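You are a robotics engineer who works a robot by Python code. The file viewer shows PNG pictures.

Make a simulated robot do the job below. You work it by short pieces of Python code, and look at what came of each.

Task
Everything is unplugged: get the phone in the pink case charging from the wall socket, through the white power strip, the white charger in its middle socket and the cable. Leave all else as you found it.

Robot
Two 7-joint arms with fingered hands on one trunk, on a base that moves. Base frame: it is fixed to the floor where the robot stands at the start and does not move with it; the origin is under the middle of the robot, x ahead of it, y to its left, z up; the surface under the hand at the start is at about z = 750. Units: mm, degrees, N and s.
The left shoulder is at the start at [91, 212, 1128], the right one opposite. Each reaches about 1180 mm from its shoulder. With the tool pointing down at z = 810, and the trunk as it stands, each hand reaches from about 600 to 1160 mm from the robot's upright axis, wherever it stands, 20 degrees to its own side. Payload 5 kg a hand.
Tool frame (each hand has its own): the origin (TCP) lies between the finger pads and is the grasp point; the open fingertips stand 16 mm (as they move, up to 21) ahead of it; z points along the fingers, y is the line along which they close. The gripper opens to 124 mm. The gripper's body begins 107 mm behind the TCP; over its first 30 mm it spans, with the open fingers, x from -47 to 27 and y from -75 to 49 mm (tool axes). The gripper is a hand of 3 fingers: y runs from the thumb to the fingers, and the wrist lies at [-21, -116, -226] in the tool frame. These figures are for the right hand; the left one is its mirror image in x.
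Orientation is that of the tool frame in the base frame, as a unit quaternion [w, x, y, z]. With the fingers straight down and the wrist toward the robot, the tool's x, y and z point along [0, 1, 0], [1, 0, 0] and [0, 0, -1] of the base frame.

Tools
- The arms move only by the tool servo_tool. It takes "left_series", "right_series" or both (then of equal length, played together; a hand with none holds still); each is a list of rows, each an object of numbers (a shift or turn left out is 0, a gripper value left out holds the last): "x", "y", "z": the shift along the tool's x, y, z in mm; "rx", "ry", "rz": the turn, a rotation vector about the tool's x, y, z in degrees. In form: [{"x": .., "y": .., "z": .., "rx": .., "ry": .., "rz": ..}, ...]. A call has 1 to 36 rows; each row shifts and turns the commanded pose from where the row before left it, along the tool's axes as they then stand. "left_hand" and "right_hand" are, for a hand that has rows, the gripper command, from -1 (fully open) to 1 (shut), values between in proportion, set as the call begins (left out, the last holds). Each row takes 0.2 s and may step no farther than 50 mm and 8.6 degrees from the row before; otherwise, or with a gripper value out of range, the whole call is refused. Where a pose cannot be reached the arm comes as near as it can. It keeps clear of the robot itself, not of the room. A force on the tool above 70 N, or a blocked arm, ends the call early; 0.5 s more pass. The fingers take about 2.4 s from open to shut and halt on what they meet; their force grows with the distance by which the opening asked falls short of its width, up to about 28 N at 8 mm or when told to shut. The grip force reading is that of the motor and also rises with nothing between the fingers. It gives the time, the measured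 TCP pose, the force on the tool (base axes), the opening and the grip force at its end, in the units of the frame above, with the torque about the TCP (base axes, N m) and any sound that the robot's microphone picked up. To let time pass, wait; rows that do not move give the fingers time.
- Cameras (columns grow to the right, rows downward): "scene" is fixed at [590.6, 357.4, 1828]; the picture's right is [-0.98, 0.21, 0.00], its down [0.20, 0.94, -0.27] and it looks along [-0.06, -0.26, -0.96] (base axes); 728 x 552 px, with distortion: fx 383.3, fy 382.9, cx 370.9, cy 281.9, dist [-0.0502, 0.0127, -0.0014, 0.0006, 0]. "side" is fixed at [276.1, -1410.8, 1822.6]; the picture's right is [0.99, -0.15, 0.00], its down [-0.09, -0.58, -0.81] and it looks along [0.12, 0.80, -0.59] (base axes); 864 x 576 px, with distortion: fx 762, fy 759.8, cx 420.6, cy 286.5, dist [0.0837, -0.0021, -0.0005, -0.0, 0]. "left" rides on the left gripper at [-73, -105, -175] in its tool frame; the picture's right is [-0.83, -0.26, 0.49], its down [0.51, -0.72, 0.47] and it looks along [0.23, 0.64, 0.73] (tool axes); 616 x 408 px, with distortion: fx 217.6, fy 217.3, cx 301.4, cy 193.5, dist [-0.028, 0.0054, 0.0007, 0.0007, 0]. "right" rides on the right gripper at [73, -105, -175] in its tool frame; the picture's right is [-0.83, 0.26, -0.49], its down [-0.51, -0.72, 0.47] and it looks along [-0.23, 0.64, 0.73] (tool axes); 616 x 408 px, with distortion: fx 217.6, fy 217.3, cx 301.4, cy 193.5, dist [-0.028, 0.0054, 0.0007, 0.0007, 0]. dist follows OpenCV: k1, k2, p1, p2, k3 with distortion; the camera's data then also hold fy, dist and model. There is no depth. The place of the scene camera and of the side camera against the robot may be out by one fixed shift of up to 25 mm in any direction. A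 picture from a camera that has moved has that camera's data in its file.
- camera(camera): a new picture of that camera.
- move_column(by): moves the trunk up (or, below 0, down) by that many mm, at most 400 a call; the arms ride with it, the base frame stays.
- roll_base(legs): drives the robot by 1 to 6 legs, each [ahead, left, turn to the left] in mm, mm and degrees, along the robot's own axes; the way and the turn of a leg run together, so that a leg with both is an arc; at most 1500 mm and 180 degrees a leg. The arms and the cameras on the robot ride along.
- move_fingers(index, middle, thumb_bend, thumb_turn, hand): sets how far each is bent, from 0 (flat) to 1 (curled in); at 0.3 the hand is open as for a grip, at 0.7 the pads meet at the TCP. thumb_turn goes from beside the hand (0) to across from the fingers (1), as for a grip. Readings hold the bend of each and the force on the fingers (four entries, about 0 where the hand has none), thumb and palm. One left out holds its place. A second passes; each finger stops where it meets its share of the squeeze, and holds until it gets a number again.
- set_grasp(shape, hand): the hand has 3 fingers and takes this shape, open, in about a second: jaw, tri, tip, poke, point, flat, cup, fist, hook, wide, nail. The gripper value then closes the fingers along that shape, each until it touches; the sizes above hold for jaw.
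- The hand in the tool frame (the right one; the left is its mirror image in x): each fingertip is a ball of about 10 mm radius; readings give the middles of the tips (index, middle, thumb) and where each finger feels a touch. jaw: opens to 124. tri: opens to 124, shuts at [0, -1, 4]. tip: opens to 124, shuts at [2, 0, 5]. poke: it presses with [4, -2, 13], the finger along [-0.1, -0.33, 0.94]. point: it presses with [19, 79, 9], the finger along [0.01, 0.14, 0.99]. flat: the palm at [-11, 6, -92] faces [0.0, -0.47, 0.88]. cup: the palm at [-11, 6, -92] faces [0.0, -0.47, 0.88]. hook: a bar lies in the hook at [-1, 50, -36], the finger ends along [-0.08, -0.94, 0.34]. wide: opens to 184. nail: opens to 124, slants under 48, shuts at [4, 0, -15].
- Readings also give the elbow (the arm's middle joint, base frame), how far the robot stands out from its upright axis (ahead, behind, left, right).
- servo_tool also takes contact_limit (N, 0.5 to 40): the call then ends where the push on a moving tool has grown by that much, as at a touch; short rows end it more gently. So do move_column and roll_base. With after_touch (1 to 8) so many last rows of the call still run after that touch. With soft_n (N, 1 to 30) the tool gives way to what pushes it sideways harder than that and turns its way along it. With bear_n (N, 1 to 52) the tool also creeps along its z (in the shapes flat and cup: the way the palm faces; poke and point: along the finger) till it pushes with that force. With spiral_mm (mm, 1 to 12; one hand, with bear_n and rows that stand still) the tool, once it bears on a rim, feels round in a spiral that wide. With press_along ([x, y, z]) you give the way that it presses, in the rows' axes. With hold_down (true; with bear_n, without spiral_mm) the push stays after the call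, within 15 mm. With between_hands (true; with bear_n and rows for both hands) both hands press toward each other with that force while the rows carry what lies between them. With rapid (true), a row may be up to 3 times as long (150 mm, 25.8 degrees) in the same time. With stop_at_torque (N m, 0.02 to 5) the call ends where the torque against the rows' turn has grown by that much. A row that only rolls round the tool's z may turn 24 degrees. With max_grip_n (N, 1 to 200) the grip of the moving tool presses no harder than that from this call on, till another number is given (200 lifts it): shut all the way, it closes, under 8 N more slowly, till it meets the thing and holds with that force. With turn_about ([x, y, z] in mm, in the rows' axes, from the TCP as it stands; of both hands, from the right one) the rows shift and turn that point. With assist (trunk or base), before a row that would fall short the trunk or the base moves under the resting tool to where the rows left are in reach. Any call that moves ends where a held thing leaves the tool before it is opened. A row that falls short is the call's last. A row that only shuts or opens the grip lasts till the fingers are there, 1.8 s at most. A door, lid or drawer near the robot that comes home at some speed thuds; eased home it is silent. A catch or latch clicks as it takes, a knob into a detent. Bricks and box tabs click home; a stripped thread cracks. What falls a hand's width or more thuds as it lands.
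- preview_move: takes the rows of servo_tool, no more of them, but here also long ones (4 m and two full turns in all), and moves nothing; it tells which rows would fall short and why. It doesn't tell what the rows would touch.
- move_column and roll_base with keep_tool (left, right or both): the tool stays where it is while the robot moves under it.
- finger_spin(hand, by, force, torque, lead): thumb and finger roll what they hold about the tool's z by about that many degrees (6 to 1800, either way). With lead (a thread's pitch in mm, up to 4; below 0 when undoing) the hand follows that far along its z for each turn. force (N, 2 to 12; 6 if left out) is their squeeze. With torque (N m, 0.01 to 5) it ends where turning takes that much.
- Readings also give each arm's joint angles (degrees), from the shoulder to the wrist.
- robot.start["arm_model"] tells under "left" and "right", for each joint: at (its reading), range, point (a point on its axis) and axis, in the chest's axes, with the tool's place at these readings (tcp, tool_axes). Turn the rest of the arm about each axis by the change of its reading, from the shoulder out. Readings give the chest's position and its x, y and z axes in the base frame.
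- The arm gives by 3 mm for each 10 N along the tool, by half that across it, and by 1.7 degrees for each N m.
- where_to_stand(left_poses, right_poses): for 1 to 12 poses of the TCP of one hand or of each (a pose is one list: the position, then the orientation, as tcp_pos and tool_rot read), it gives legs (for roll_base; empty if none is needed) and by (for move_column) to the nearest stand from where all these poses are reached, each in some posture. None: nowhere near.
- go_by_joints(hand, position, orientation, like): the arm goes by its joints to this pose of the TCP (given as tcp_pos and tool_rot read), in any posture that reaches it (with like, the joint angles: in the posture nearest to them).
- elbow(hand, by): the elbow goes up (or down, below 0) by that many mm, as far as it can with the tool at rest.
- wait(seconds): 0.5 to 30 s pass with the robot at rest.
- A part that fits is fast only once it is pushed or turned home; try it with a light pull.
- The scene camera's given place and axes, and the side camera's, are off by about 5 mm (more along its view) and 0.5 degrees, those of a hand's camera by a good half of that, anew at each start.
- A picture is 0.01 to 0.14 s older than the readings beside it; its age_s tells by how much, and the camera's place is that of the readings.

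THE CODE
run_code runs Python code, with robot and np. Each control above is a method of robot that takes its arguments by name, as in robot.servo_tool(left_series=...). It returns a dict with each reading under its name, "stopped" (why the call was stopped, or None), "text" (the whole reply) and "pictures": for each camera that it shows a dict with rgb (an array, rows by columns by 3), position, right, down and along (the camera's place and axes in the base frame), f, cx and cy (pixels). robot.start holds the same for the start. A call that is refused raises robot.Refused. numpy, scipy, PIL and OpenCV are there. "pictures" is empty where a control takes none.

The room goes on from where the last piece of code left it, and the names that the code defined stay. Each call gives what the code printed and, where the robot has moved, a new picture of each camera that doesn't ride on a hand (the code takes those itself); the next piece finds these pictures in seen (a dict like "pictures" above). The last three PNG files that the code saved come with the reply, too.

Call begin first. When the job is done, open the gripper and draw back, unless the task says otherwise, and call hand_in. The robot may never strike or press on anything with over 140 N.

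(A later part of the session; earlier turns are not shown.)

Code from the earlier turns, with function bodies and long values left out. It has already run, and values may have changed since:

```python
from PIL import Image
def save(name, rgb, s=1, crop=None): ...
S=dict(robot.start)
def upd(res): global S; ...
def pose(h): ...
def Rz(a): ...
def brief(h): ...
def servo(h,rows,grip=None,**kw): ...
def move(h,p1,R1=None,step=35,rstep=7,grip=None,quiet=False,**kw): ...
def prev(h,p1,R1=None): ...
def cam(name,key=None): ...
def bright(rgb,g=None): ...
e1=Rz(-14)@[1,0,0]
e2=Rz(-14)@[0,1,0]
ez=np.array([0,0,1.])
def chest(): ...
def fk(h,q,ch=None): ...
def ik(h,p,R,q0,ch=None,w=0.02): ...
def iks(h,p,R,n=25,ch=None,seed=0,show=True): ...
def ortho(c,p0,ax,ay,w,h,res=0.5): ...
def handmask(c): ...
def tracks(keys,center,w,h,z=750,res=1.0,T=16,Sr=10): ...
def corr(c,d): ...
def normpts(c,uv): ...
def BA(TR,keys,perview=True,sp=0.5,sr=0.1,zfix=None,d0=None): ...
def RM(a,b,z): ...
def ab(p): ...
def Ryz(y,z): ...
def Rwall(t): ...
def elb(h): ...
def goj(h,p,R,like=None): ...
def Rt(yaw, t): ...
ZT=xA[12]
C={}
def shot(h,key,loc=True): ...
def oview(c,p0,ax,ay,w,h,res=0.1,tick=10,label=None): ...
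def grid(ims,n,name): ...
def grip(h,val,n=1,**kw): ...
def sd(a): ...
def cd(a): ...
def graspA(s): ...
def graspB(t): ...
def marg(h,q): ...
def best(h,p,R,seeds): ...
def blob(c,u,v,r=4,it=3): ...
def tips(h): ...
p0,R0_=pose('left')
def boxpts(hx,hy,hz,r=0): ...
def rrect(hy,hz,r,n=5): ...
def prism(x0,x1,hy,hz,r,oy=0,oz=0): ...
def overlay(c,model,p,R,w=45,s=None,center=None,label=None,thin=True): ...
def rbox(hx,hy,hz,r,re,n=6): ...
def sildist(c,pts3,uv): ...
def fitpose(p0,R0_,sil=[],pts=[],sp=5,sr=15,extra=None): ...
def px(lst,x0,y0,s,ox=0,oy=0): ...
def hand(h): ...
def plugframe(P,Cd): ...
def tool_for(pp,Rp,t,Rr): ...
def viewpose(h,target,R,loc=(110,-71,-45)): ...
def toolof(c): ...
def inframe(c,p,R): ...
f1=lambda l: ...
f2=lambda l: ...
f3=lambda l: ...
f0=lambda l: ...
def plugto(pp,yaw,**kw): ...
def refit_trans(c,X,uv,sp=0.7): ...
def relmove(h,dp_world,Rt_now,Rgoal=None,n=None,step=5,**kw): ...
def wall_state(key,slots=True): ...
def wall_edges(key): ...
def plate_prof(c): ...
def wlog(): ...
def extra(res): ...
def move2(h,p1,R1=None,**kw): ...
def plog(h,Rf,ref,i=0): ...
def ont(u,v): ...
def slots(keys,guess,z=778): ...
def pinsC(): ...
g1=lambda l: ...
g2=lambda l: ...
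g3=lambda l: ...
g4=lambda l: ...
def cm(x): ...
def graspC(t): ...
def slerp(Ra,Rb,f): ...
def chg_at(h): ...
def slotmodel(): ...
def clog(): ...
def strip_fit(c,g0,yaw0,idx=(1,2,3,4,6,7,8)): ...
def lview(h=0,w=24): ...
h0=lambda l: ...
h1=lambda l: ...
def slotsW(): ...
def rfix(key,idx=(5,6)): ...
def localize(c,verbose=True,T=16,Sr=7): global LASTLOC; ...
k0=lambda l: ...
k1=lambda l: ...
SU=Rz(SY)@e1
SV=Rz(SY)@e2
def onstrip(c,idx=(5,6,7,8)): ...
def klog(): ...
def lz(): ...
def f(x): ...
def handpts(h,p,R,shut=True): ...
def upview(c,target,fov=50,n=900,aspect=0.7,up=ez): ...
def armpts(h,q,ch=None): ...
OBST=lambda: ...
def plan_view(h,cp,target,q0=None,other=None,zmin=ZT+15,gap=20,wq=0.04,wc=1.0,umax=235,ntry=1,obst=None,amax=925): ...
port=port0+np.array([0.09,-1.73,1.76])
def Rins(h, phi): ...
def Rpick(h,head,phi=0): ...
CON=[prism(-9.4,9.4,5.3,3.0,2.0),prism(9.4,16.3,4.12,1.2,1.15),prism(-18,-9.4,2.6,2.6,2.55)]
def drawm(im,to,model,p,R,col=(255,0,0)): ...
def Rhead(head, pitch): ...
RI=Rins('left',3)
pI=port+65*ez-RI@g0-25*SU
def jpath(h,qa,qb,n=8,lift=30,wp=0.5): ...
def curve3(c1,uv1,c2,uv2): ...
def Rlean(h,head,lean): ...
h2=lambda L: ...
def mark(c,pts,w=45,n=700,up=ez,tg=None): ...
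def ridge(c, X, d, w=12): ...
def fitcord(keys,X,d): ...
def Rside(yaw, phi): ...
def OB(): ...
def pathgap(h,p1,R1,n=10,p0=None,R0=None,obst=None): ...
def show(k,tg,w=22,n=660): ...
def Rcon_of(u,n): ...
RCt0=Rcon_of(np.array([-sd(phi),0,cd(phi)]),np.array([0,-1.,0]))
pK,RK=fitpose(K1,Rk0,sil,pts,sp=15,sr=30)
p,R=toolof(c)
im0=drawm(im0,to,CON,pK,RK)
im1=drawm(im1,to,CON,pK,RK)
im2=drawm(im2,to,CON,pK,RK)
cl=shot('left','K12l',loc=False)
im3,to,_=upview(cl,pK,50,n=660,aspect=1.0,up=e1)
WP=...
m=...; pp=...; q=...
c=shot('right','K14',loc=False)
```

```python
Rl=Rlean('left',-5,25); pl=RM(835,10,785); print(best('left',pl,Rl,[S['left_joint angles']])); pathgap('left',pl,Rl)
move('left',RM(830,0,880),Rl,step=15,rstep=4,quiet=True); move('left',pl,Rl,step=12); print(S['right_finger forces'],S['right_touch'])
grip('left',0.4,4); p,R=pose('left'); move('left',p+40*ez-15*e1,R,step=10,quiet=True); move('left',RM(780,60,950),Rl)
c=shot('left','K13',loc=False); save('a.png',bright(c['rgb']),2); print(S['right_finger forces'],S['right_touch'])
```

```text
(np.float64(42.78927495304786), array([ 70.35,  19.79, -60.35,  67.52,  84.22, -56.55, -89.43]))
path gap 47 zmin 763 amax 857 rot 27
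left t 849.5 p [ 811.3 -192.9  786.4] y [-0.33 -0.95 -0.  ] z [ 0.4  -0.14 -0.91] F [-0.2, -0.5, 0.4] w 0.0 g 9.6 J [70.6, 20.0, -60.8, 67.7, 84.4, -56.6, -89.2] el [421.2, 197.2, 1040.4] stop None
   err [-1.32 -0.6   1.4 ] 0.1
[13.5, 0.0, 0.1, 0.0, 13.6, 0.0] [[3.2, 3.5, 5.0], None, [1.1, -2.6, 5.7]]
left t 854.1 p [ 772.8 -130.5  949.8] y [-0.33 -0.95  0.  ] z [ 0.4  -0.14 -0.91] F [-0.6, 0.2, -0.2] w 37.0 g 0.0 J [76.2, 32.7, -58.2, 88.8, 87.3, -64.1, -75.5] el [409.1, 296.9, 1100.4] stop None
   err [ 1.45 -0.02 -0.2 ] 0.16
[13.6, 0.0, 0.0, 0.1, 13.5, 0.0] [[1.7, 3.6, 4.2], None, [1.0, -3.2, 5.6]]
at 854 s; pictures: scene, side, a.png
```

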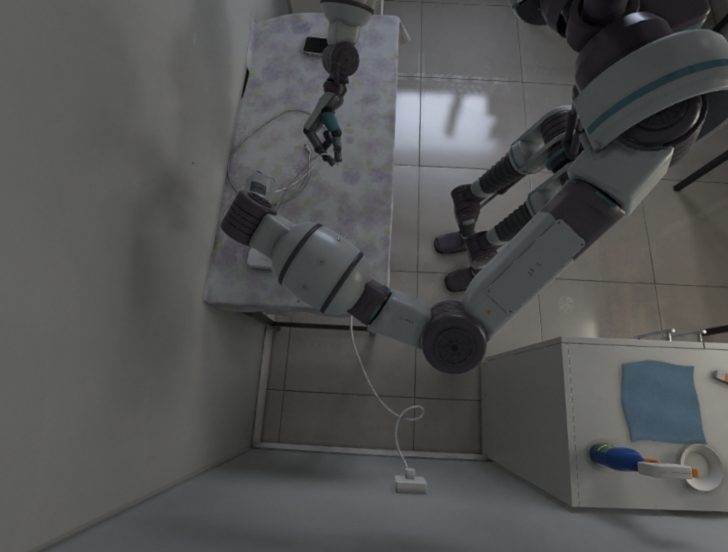

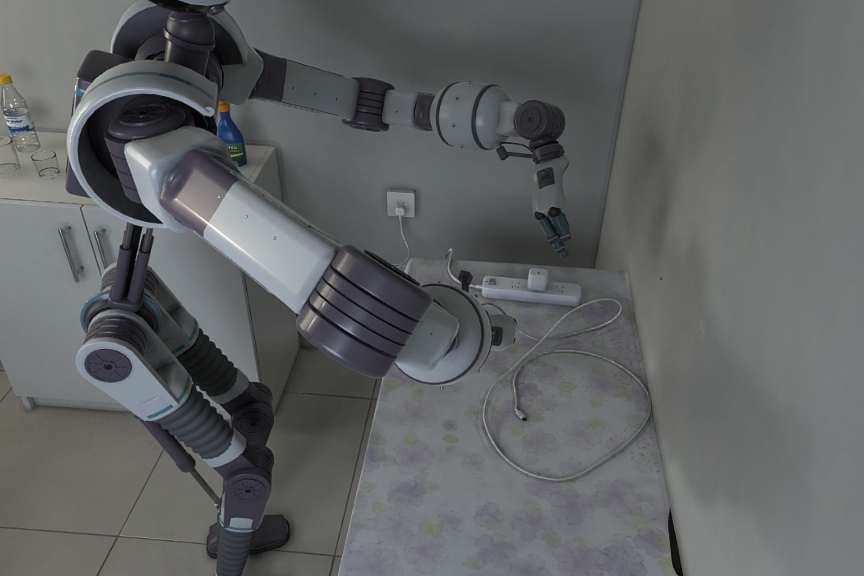

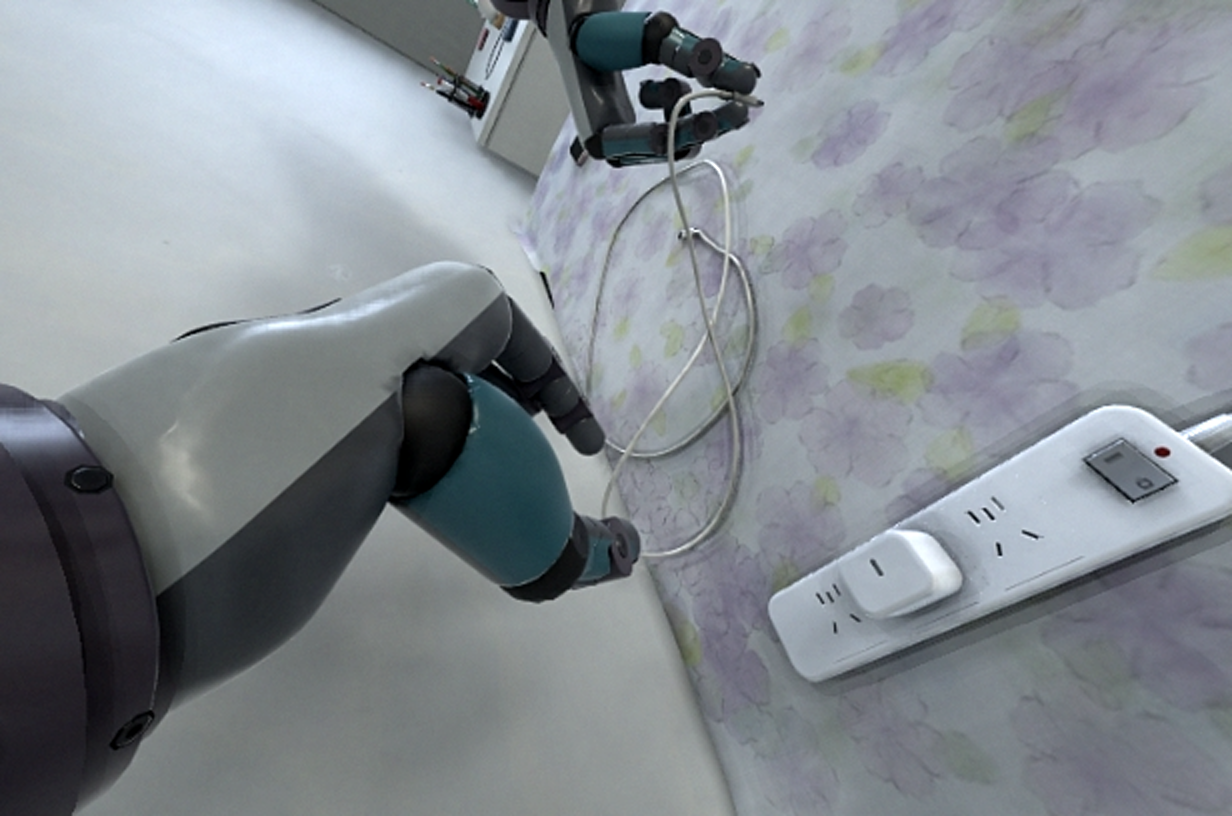

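```python
grip('left',0.9,3)
RPort=Rcon_of(-ez,-SU)     # connector axes when plugged: tip down, flat face toward the robot
tCt=np.array([-1.0,0,6.0]); RCt=RCt0.copy()
def tool_at(dz,dS=0,dT=0): return tool_for(port+(16.3+dz)*ez+dS*SU-dT*SV,RPort,tCt,RCt)
pI,RI=tool_at(30); m,qI=best('right',pI,RI,[[80,50,-100,100,100,10,40]]); print(m,qI.round(0)); othR=armpts('right',qI)[2:]
p0_,R0_=tool_at(0); o0=armpts('right',ik('right',p0_,R0_,qI)[0])[2:]; othR=(np.vstack([othR[0],o0[0]]),np.r_[othR[1],o0[1]])
VW={}
for nm,azv,el in [('A',90,15),('B',140,15),('C',175,12),('D',50,15)]:
    d=100*(cd(el)*(cd(azv)*SU+sd(azv)*SV)+sd(el)*ez)
    VW[nm]=plan_view('left',port+10*ez+d,port+10*ez,q0=[80,45,-90,100,50,-20,20],ntry=6,gap=18,zmin=ZT+18,other=othR,amax=915); print(np.round(np.c_[e1,e2,ez].T@VW[nm][1],2).T.tolist())
```

```text
Traceback (most recent call last):
  File "code182", line 5, in <module>
    pI,RI=tool_at(30); m,qI=best('right',pI,RI,[[80,50,-100,100,100,10,40]]); print(m,qI.round(0)); othR=armpts('right',qI)[2:]
                                                                                      ^^^^^^^^
AttributeError: 'NoneType' object has no attribute 'round'
at 857 s; pictures: scene, side
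```

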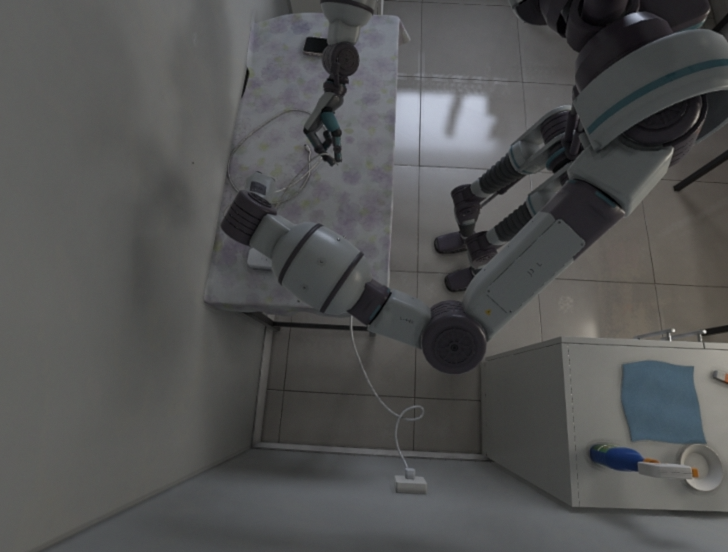

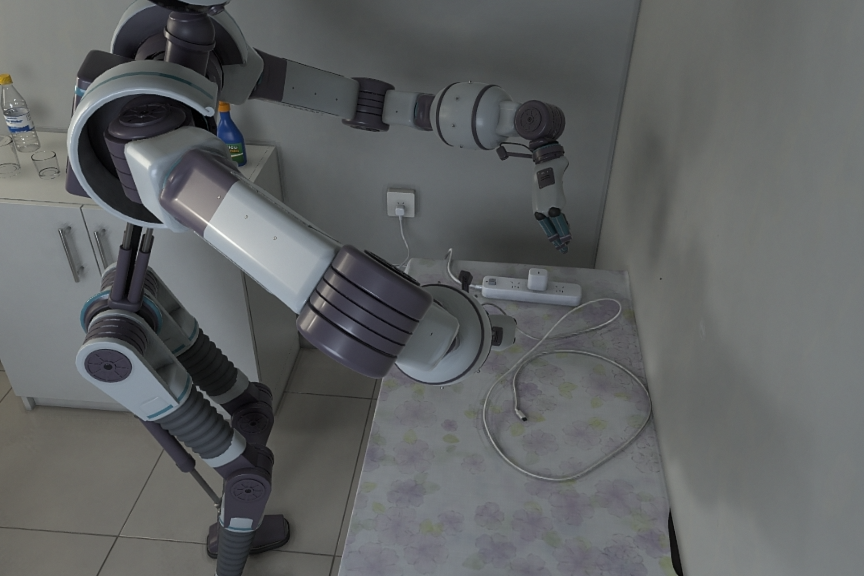

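```python
print(ab(pI)); print(np.round(np.c_[e1,e2,ez].T@RI,2))
o=iks('right',pI,RI,n=16,show=False)
for m,q,el,wr,i in o[:8]: print('   ',i,'m %.0f'%m,q.round(0),'el',ab(el).round(0),'wr',ab(wr).round(0))
print(S['right_joint angles'])
r=prev('right',RM(700,60,900),RI)
```

```text
[741.74 121.15 872.5 ]
[[ 0.05  1.    0.07]
 [ 0.57 -0.08  0.82]
 [ 0.82  0.   -0.57]]
    12 m 43 [ 53.  29. -58. 101.   7. -42. 109.] el [ 435. -472.  965.] wr [611. -66. 984.]
    4 m 43 [ 43.  21. -42. 101.  11. -44.  90.] el [ 369. -429.  906.] wr [611. -66. 984.]
    13 m 43 [ 44.  22. -44. 101.  10. -44.  93.] el [ 380. -438.  915.] wr [611. -66. 984.]
    11 m 40 [ 40.  17. -37. 101.  12. -45.  83.] el [ 347. -409.  890.] wr [611. -66. 984.]
    14 m 29 [ 33.   6. -24. 101.  14. -48.  65.] el [ 284. -338.  859.] wr [611. -66. 984.]
    9 m 0 [ 107.   25. -131.  101.  -12.  -45. -172.] el [ 609. -400. 1276.] wr [611. -66. 984.]
    10 m 0 [ 27. -23.   2. 101.  14. -57.  25.] el [ 184. -133.  883.] wr [611. -66. 984.]
[114.3, 60.3, -139.0, 118.0, 122.8, 4.3, 38.7]
every row is in reach
right fingertips at the last pose, as now bent (base frame): [[705.0, -108.0, 898.0], [671.0, -172.0, 930.0], [685.0, -104.0, 897.0]]
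at 857 s; pictures: scene, side
```

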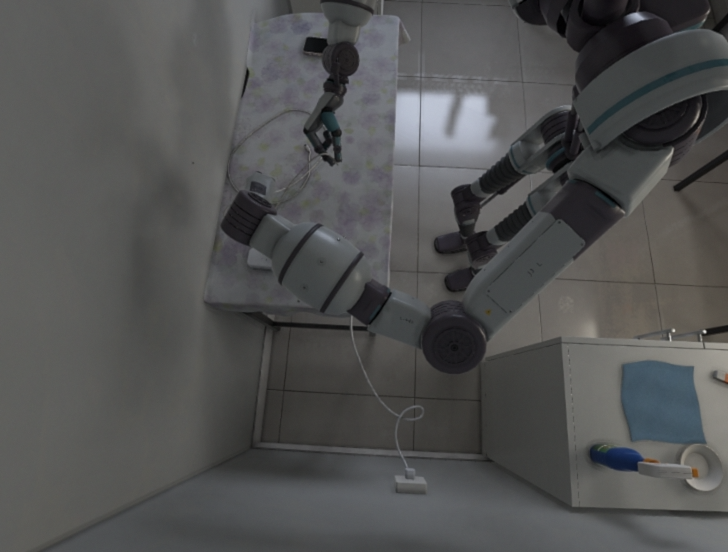

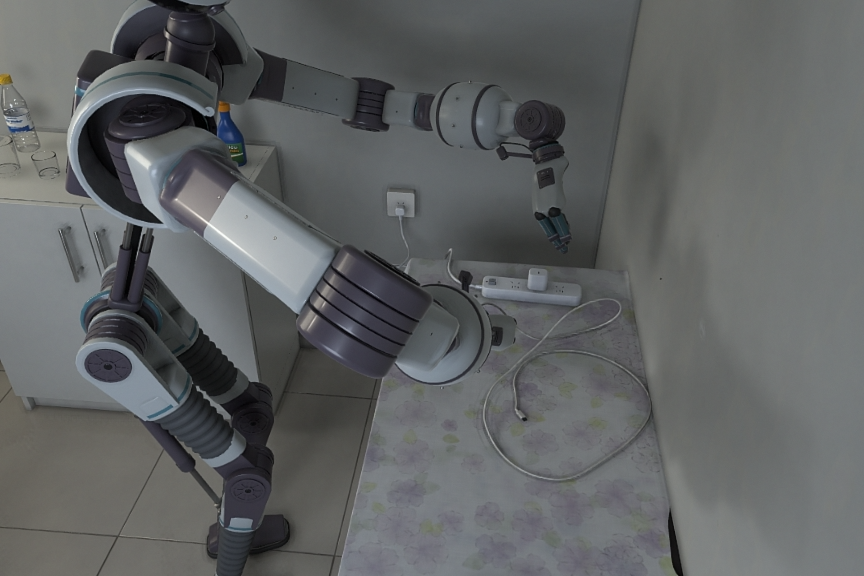

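```python
m,qI=best('right',pI,RI,[[70,35,-80,101,3,-42,130]]); print(m,qI.round(0)); othR=armpts('right',qI)[2:]
p0_,R0_=tool_at(0); o0=armpts('right',ik('right',p0_,R0_,qI)[0])[2:]; othR=(np.vstack([othR[0],o0[0]]),np.r_[othR[1],o0[1]])
VW={}
for nm,azv,el in [('A',90,15),('B',135,15),('C',175,12),('D',50,15)]:
    d=100*(cd(el)*(cd(azv)*SU+sd(azv)*SV)+sd(el)*ez)
    VW[nm]=plan_view('left',port+10*ez+d,port+10*ez,q0=[80,45,-90,100,50,-20,20],ntry=6,gap=18,zmin=ZT+18,other=othR,amax=915); print(np.round(np.c_[e1,e2,ez].T@VW[nm][1],2).T.tolist())
qa=np.array(S['right_joint angles']); pM=RM(650,-50,900); qM,e=ik('right',pM,RI,[75,45,-85,110,20,-25,130],w=0.05); print(e)
JP=jpath('right',qa,qM,6,lift=10,wp=1.0)
```

```text
39.935945716931116 [ 69.  34. -78. 101.   1. -41. 132.]
left cost 9 camerr [-0.  0.  0.] tcp [863.  61. 946.] q [ 84.  30. -92.  59.  14.  62.  -6.] gap 18 zmin 839 el [ 358.  374. 1129.] uv [473.  55.]
[[0.39, 0.29, 0.88], [-0.49, -0.74, 0.46], [0.78, -0.61, -0.14]]
left cost 1 camerr [-0. -0.  0.] tcp [884. 197. 789.] q [ 78.  37. -86.  71.  39.  -1.   9.] gap 51 zmin 767 el [ 304.  411. 1107.] uv [405.  72.]
[[0.5, 0.79, 0.36], [0.65, -0.61, 0.45], [0.57, 0.01, -0.82]]
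left cost 4 camerr [0. 0. 0.] tcp [860. 147. 876.] q [ 54.  34. -56.  77.  49.  24.  -4.] gap 18 zmin 820 el [217. 370. 985.] uv [372. 285.]
[[0.32, 0.95, 0.04], [0.39, -0.17, 0.9], [0.86, -0.28, -0.43]]
left cost 57 camerr [-4.  2.  4.] tcp [611. 104. 852.] q [  99.   20. -128.   52.  152. -106.   94.] gap 18 zmin 808 el [ 432.  317. 1209.] uv [406. 231.]
[[-0.55, 0.27, 0.79], [-0.69, 0.39, -0.61], [-0.47, -0.88, -0.03]]
0.0423924941687697
[ 107.   62. -128.  116.  101.   -3.   55.] tcp [ 605. -119.  890.] head -101 pitch 53 y [ 0.89  0.3  -0.35] zmin 862 el [ 477. -672. 1284.]
[ 100.   62. -116.  116.   80.  -10.   72.] tcp [ 614. -105.  897.] head -94 pitch 51 y [ 0.89  0.32 -0.31] zmin 871 el [ 471. -675. 1259.]
[  92.   62. -105.  118.   59.  -18.   89.] tcp [623. -91. 901.] head -90 pitch 49 y [ 0.92  0.29 -0.25] zmin 879 el [ 465. -675. 1232.]
[ 83.  62. -95. 120.  37. -25. 105.] tcp [632. -77. 902.] head -89 pitch 47 y [ 0.96  0.21 -0.18] zmin 880 el [ 456. -674. 1199.]
[ 73.  60. -86. 123.  16. -33. 122.] tcp [641. -64. 902.] head -91 pitch 49 y [ 0.99  0.08 -0.08] zmin 880 el [ 443. -670. 1158.]
[ 62.  57. -78. 124.  -5. -40. 138.] tcp [650. -50. 900.] head -95 pitch 55 y [ 1.   -0.08 -0.  ] zmin 878 el [ 423. -659. 1107.]
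at 857 s; pictures: none, as the robot has not moved
```

```python
pB_,RB_,qB_=VW['B']
pathgap('left',pB_+90*ez+20*e2,RB_); move('left',pB_+90*ez+20*e2,RB_); elb('left')
goj('right',pM,RI,like=qM); print(S['right_finger forces'],S['right_touch'])
c=shot('right','K14',loc=False); save('b.png',bright(c['rgb']),2)
```

```text
path gap 92 zmin 857 amax 914 rot 58
left t 858.9 p [908.8  -4.8 878. ] y [ 0.48 -0.76  0.45] z [ 0.56 -0.13 -0.82] F [0.6, 0.0, 0.2] w 4.9 g 0.1 J [60.7, 34.1, -45.5, 78.6, 69.6, -26.4, -44.0] el [338.8, 311.9, 1024.8] stop None
   err [-1.16 -1.74 -1.37] 0.4
   elbow room [ 253.28  384.6  1024.8 ]
Traceback (most recent call last):
  File "code185", line 3, in <module>
    goj('right',pM,RI,like=qM); print(S['right_finger forces'],S['right_touch'])
    ~~~^^^^^^^^^^^^^^^^^^^^^^^
  File "code15", line 4, in goj
    res=upd(robot.go_by_joints(hand=h,position=[float(v) for v in p],orientation=R2q(R),**kw)); brief(h); return res
            ~~~~~~~~~~~~~~~~~~^^^^^^^^^^^^^^^^^^^^^^^^^^^^^^^^^^^^^^^^^^^^^^^^^^^^^^^^^^^^^^^
Refused: it found no way there; nothing moved
at 859 s; pictures: scene, side
```

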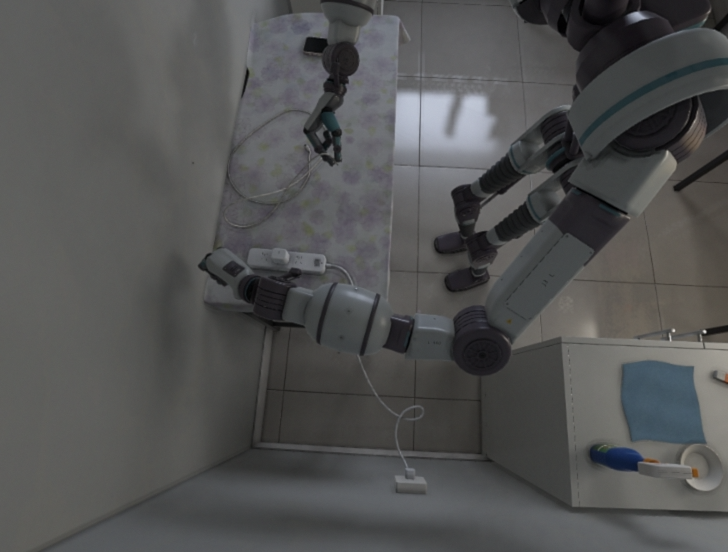

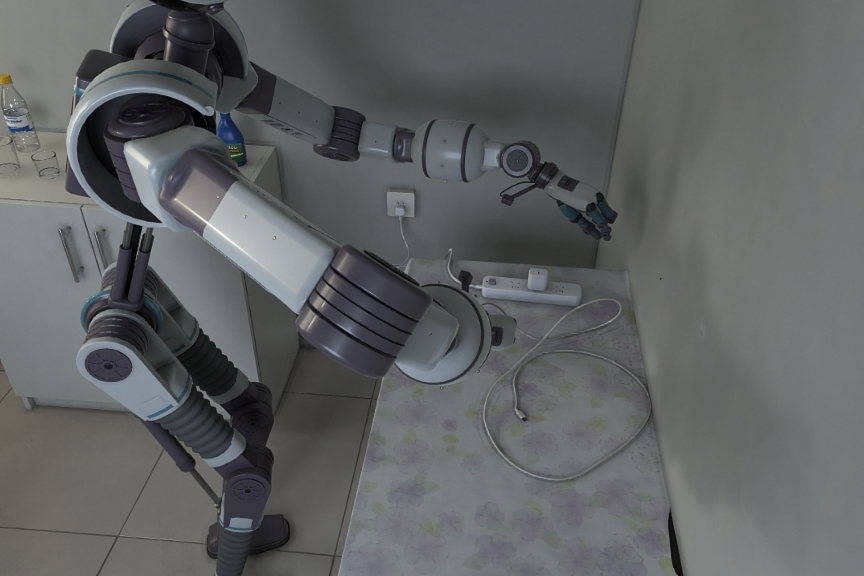

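```python
for p_,R_,q_ in JP[:3]:
    move('right',p_,R_,step=8,rstep=3,quiet=True); print(np.round(S['right_joint angles']),q_.round(0),S['right_finger forces'][0],S['stopped'])
```

```text
[ 110.   60. -132.  116.  120.   -1.   38.] [ 107.   62. -128.  116.  101.   -3.   55.] 13.1 None
[ 117.   55. -139.  116.  120.    3.   38.] [ 100.   62. -116.  116.   80.  -10.   72.] 13.2 None
[ 123.   49. -146.  117.  145.   10.   16.] [  92.   62. -105.  118.   59.  -18.   89.] 13.2 None
at 862 s; pictures: scene, side
```

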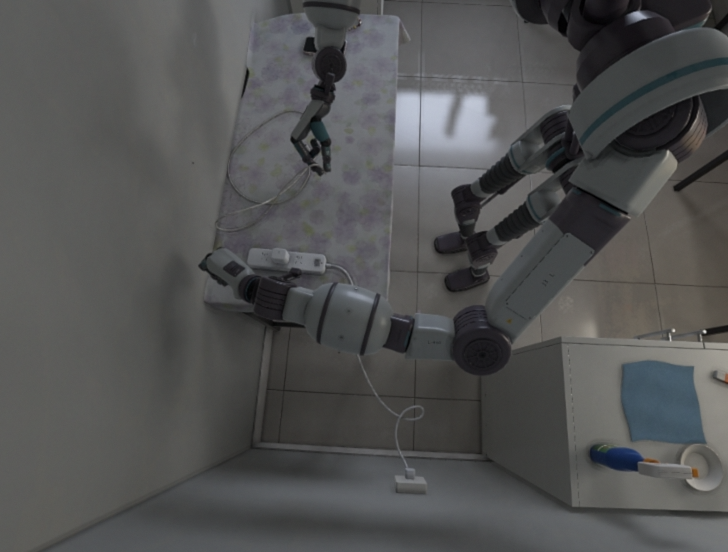

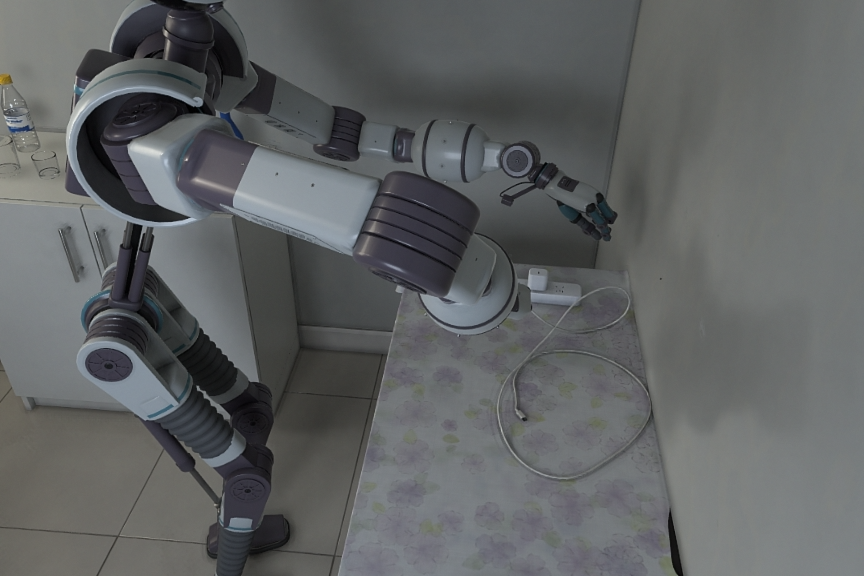

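```python
move('right',JP[0][0]-15*e2,JP[0][1],step=8,rstep=3,quiet=True); print(np.round(S['right_joint angles']))
r=upd(robot.elbow(hand='right',by=-200)); brief('right'); print(S['right_finger forces'])
```

```text
[ 110.   62. -131.  116.  140.   -2.   17.]
right t 868.3 p [ 553.8 -276.4  891.2] y [ 0.94  0.08 -0.35] z [-0.25  0.84 -0.49] F [0.5, 0.4, 0.0] w 0.4 g 13.8 J [41.3, 61.8, -46.8, 116.2, 83.3, -34.7, 55.2] el [162.9, -770.1, 1094.2] stop None
[13.0, 0.0, 0.0, 0.0, 13.1, 0.1]
at 868 s; pictures: scene, side
```

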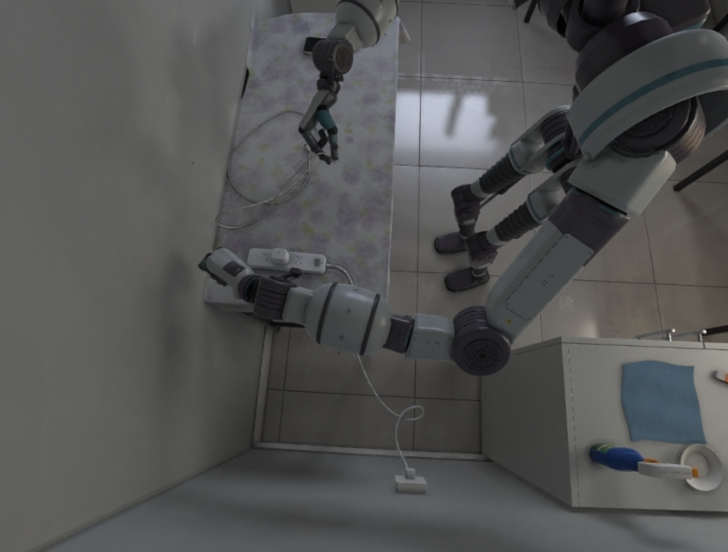

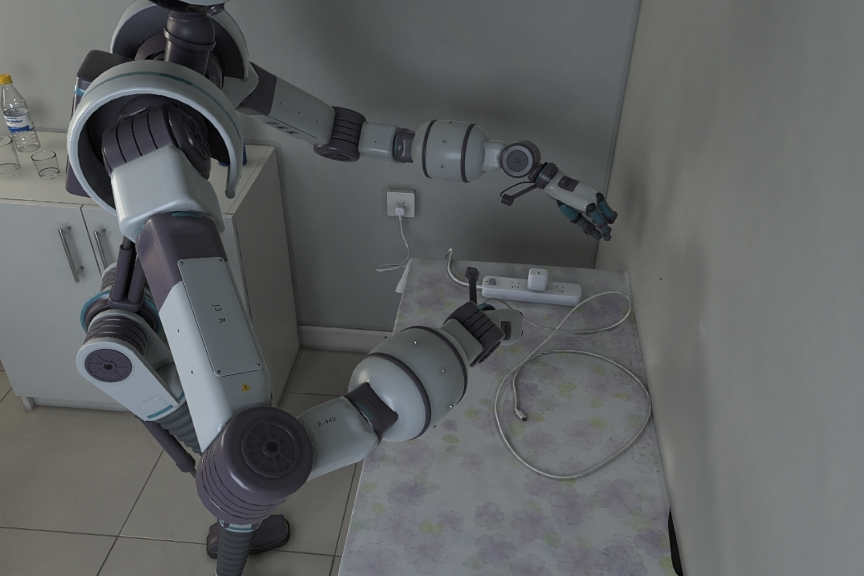

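```python
move('right',RM(660,-10,900),RI,step=12,rstep=3); print(S['right_finger forces'],S['right_touch'])
pI,RI=tool_at(40); pathgap('right',pI,RI); move('right',pI,RI,step=12); print(S['right_finger forces'],S['right_touch'])
c=shot('right','K14',loc=False); save('b.png',bright(c['rgb']),2)
pathgap('left',pB_+25*ez,RB_)
```

```text
right t 871.7 p [ 638.9 -167.9  899.4] y [ 0.95 -0.31  0.  ] z [ 0.26  0.78 -0.58] F [0.4, 0.7, -0.5] w 1.8 g 14.1 J [30.6, 35.7, -36.2, 120.9, 13.7, -45.7, 92.1] el [153.6, -625.7, 928.8] stop None
   err [ 0.92  1.47 -0.6 ] 0.47
[13.8, 0.1, 0.1, 0.1, 13.7, 0.0] [[2.9, 1.5, 4.1], None, [1.3, -3.3, 3.9]]
path gap 29 zmin 860 amax 798 rot 0
right t 874.8 p [748.4 -61.5 882.4] y [ 0.95 -0.32 -0.  ] z [ 0.26  0.78 -0.58] F [0.0, -0.1, 0.2] w 1.4 g 13.8 J [42.9, 20.4, -41.5, 102.2, 11.1, -45.6, 89.3] el [253.6, -506.6, 909.3] stop None
   err [-0.62  0.39 -0.1 ] 0.15
[12.9, 0.0, 0.0, 0.0, 13.0, 0.1] [[3.1, 2.0, 4.0], None, [1.7, -3.8, 4.6]]
path gap 54 zmin 792 amax 914 rot 0
at 875 s; pictures: scene, side, b.png
```

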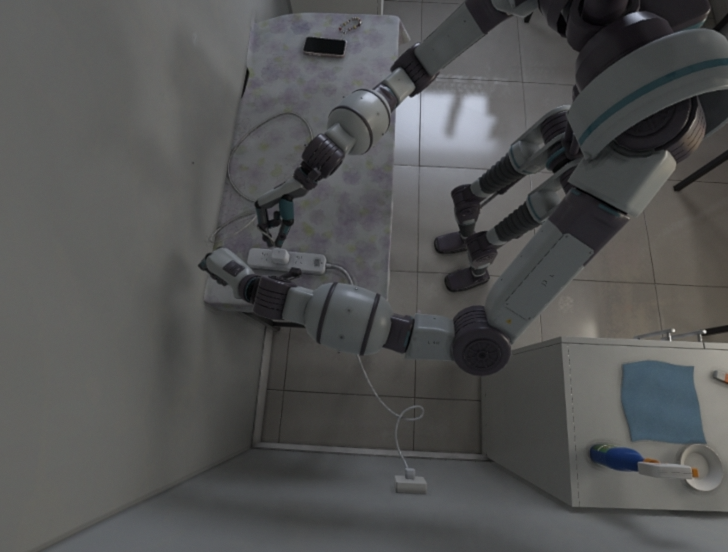

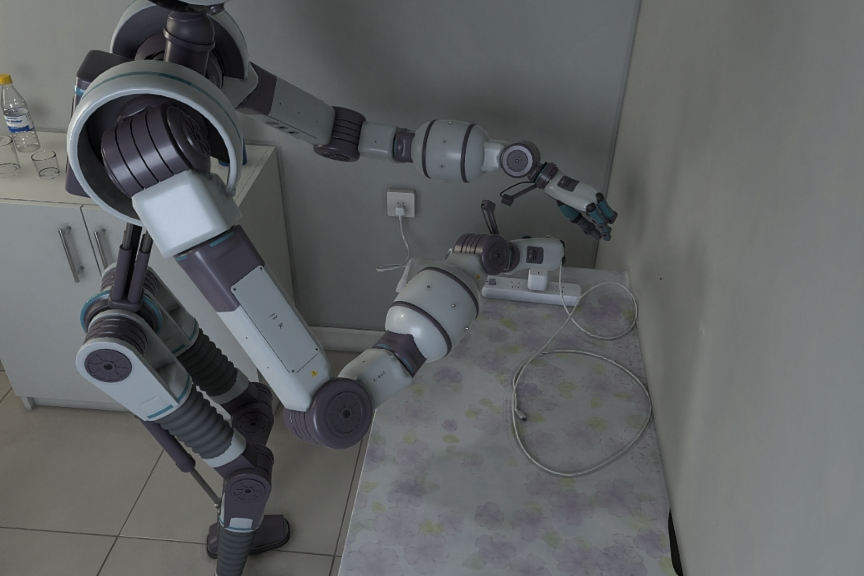

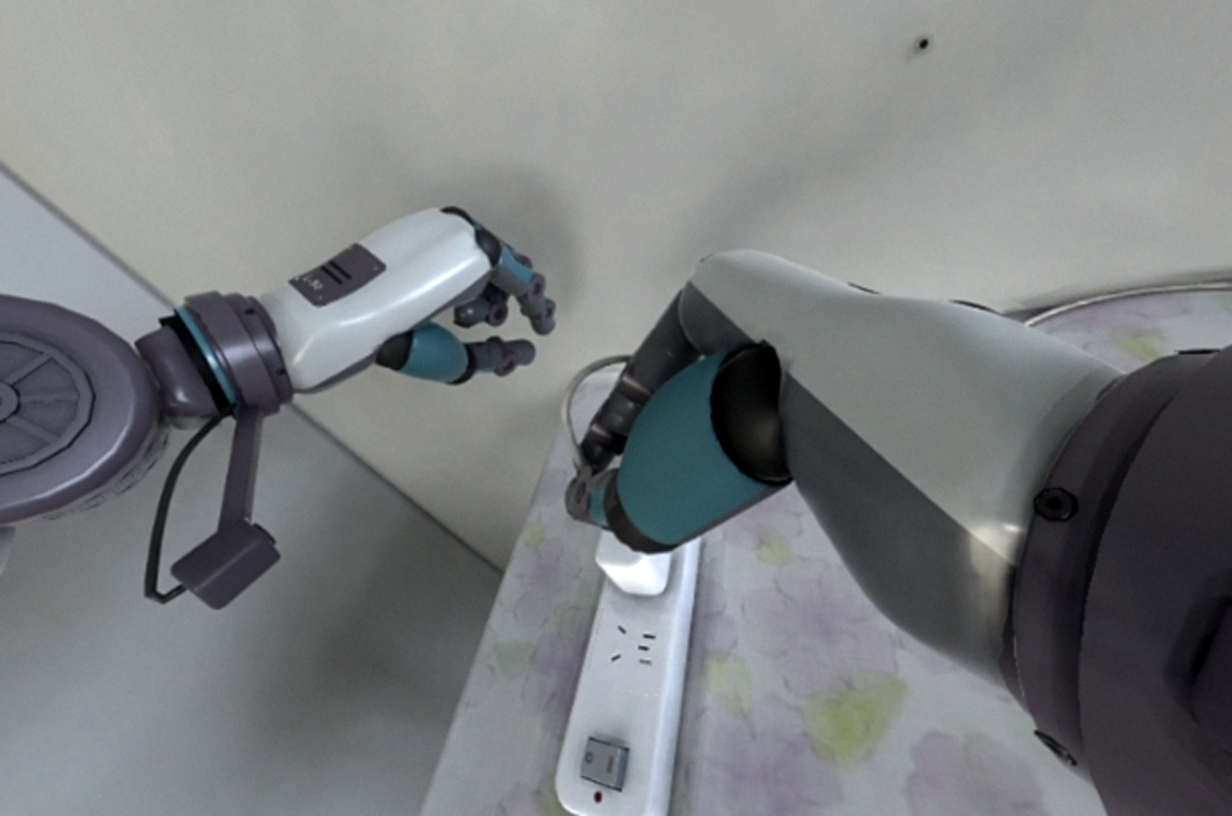

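```python
upd(robot.elbow(hand='right',by=70)); 
pI,RI=tool_at(15); move('right',pI,RI,step=8,contact_limit=3)
move('left',pB_+12*ez,RB_,step=15); shot('left','I1',loc=False)
d=105*(cd(18)*(cd(100)*SU+sd(100)*SV)+sd(18)*ez)
pA_,RA_,qA_=plan_view('left',port+12*ez+d,port+12*ez,ntry=3,gap=30,zmin=ZT+18,amax=915,wq=0.08); g=pathgap('left',pA_,RA_)
im,to,_=upview(C['I1'],port+15*ez,28,n=900,aspect=1.0); p,R=pose('right'); Image.fromarray(im).save('a.png'); Image.fromarray(drawm(im,to,CON,p+R@tCt,R@RCt)).save('b.png')
```

```text
right t 878.0 p [749.5 -62.  856.2] y [ 0.95 -0.32 -0.  ] z [ 0.26  0.78 -0.57] F [0.0, 1.0, 0.6] w 1.4 g 13.8 J [53.0, 28.5, -58.8, 99.6, 5.2, -40.6, 110.6] el [305.1, -558.8, 962.7] stop None
   err [ 0.48 -0.11 -1.3 ] 0.12
left t 879.8 p [904.5 -22.7 802.3] y [ 0.49 -0.75  0.45] z [ 0.56 -0.12 -0.82] F [-0.8, 0.6, 0.0] w 4.9 g 0.0 J [58.1, 30.5, -47.3, 72.7, 72.9, -20.8, -51.1] el [337.1, 280.7, 999.1] stop None
   err [-0.62 -0.24  0.93] 0.18
left cost 107 camerr [ 1.  4. -4.] tcp [813.  59. 967.] q [  65.   21.  -43.   51.  152.  -85. -152.] gap 32 zmin 843 el [ 333.  298. 1018.] uv [523. 199.]
path gap 24 zmin 780 amax 913 rot 78
at 880 s; pictures: scene, side, a.png, b.png
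```

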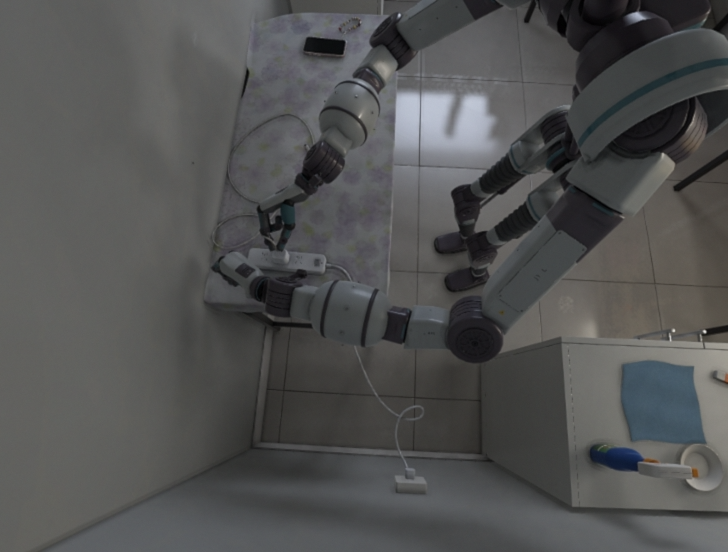

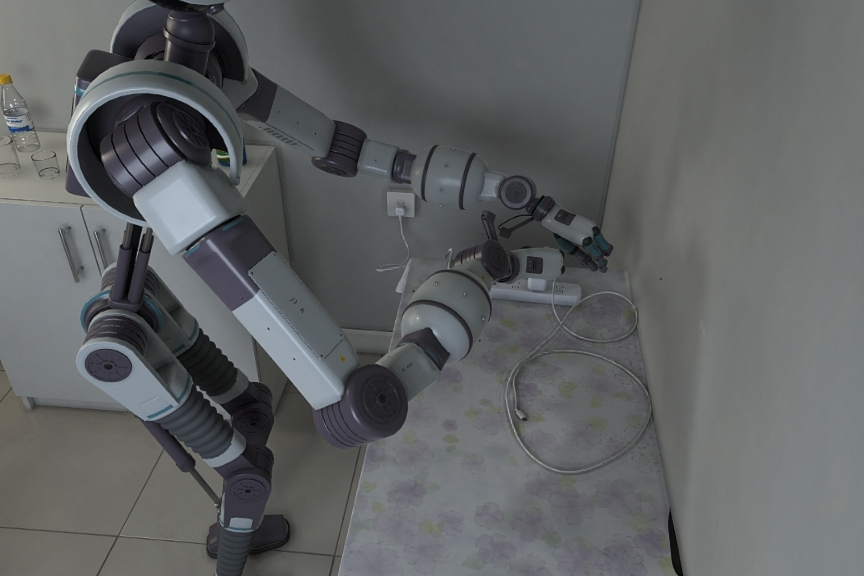

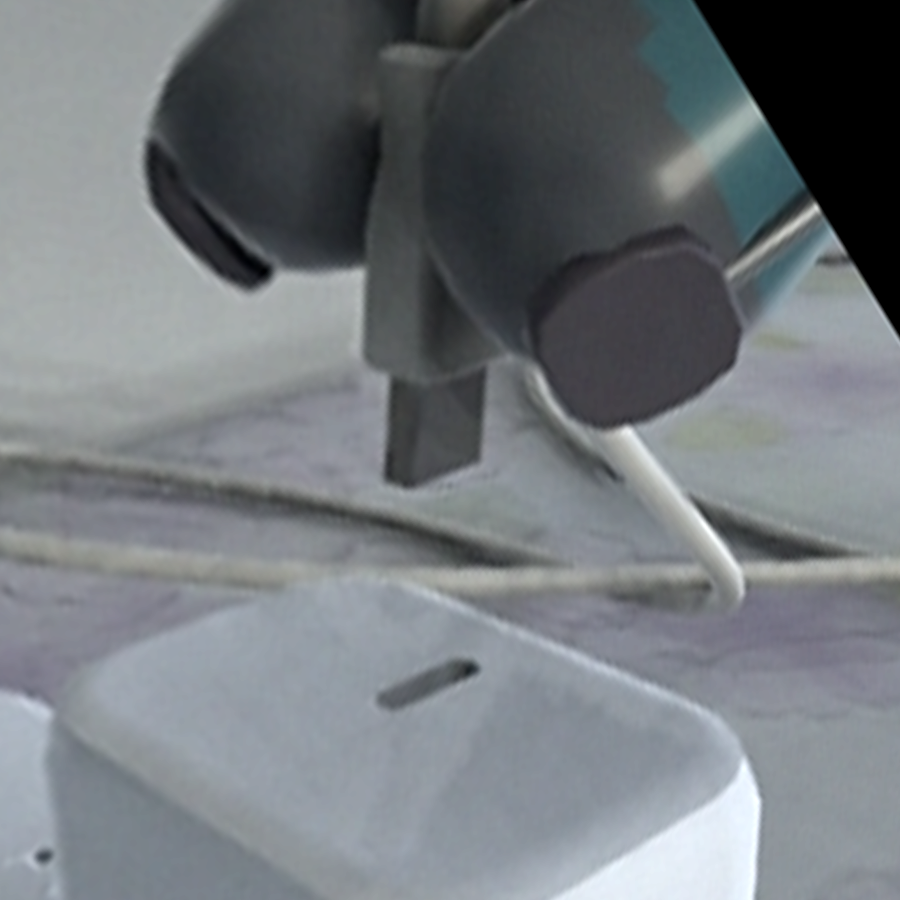

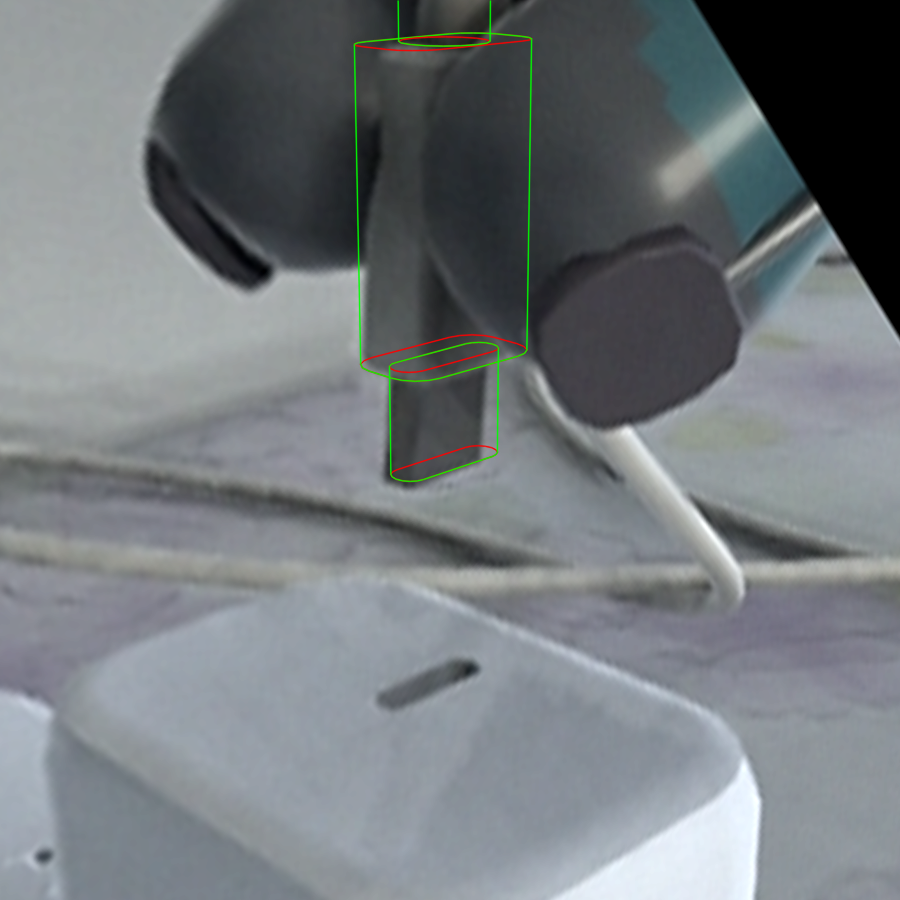

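```python
def orbit(pR,centre,ang,dz=0):
    p,R=pR; return centre+Rz(ang)@(p-centre)+dz*ez,Rz(ang)@R
V135=(pB_+12*ez,RB_); V175=orbit(V135,port,42,-4); V110=orbit(V135,port,-22,8)
for v in (V175,V110):
    print(best('left',*v,[S['left_joint angles']]),ab(v[0]).round(0)); pathgap('left',*v)
move('left',*orbit(V135,port,21),quiet=True,step=15,rstep=4); move('left',*V175,step=15,rstep=4); elb('left'); shot('left','I2',loc=False)
im,to,_=upview(C['I2'],port+15*ez,28,n=900,aspect=1.0); p,R=pose('right'); Image.fromarray(im).save('a.png'); Image.fromarray(drawm(im,to,CON,p+R@tCt,R@RCt)).save('b.png')
```

```text
(np.float64(18.45734685244445), array([ 32.96,  -4.54,   3.98,  91.53,  -6.94, -37.57, -21.55])) [799. 273. 797.]
path gap 35 zmin 775 amax 913 rot 42
(np.float64(43.56896241594836), array([ 61.12,  20.57, -36.75,  58.98,  96.9 , -45.15, -91.83])) [900. 139. 809.]
path gap 46 zmin 780 amax 927 rot 22
left t 883.3 p [843.5  73.1 796.8] y [ 0.86 -0.23  0.45] z [ 0.5   0.28 -0.82] F [-0.8, -0.1, 0.5] w 4.9 g 0.1 J [33.7, 9.5, -11.0, 91.4, -12.1, -40.0, 2.7] el [201.5, 134.0, 866.3] stop None
   err [ 1.75  1.1  -0.57] 0.22
   elbow room [163.1  178.77 866.3 ]
at 883 s; pictures: scene, side, a.png, b.png
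```

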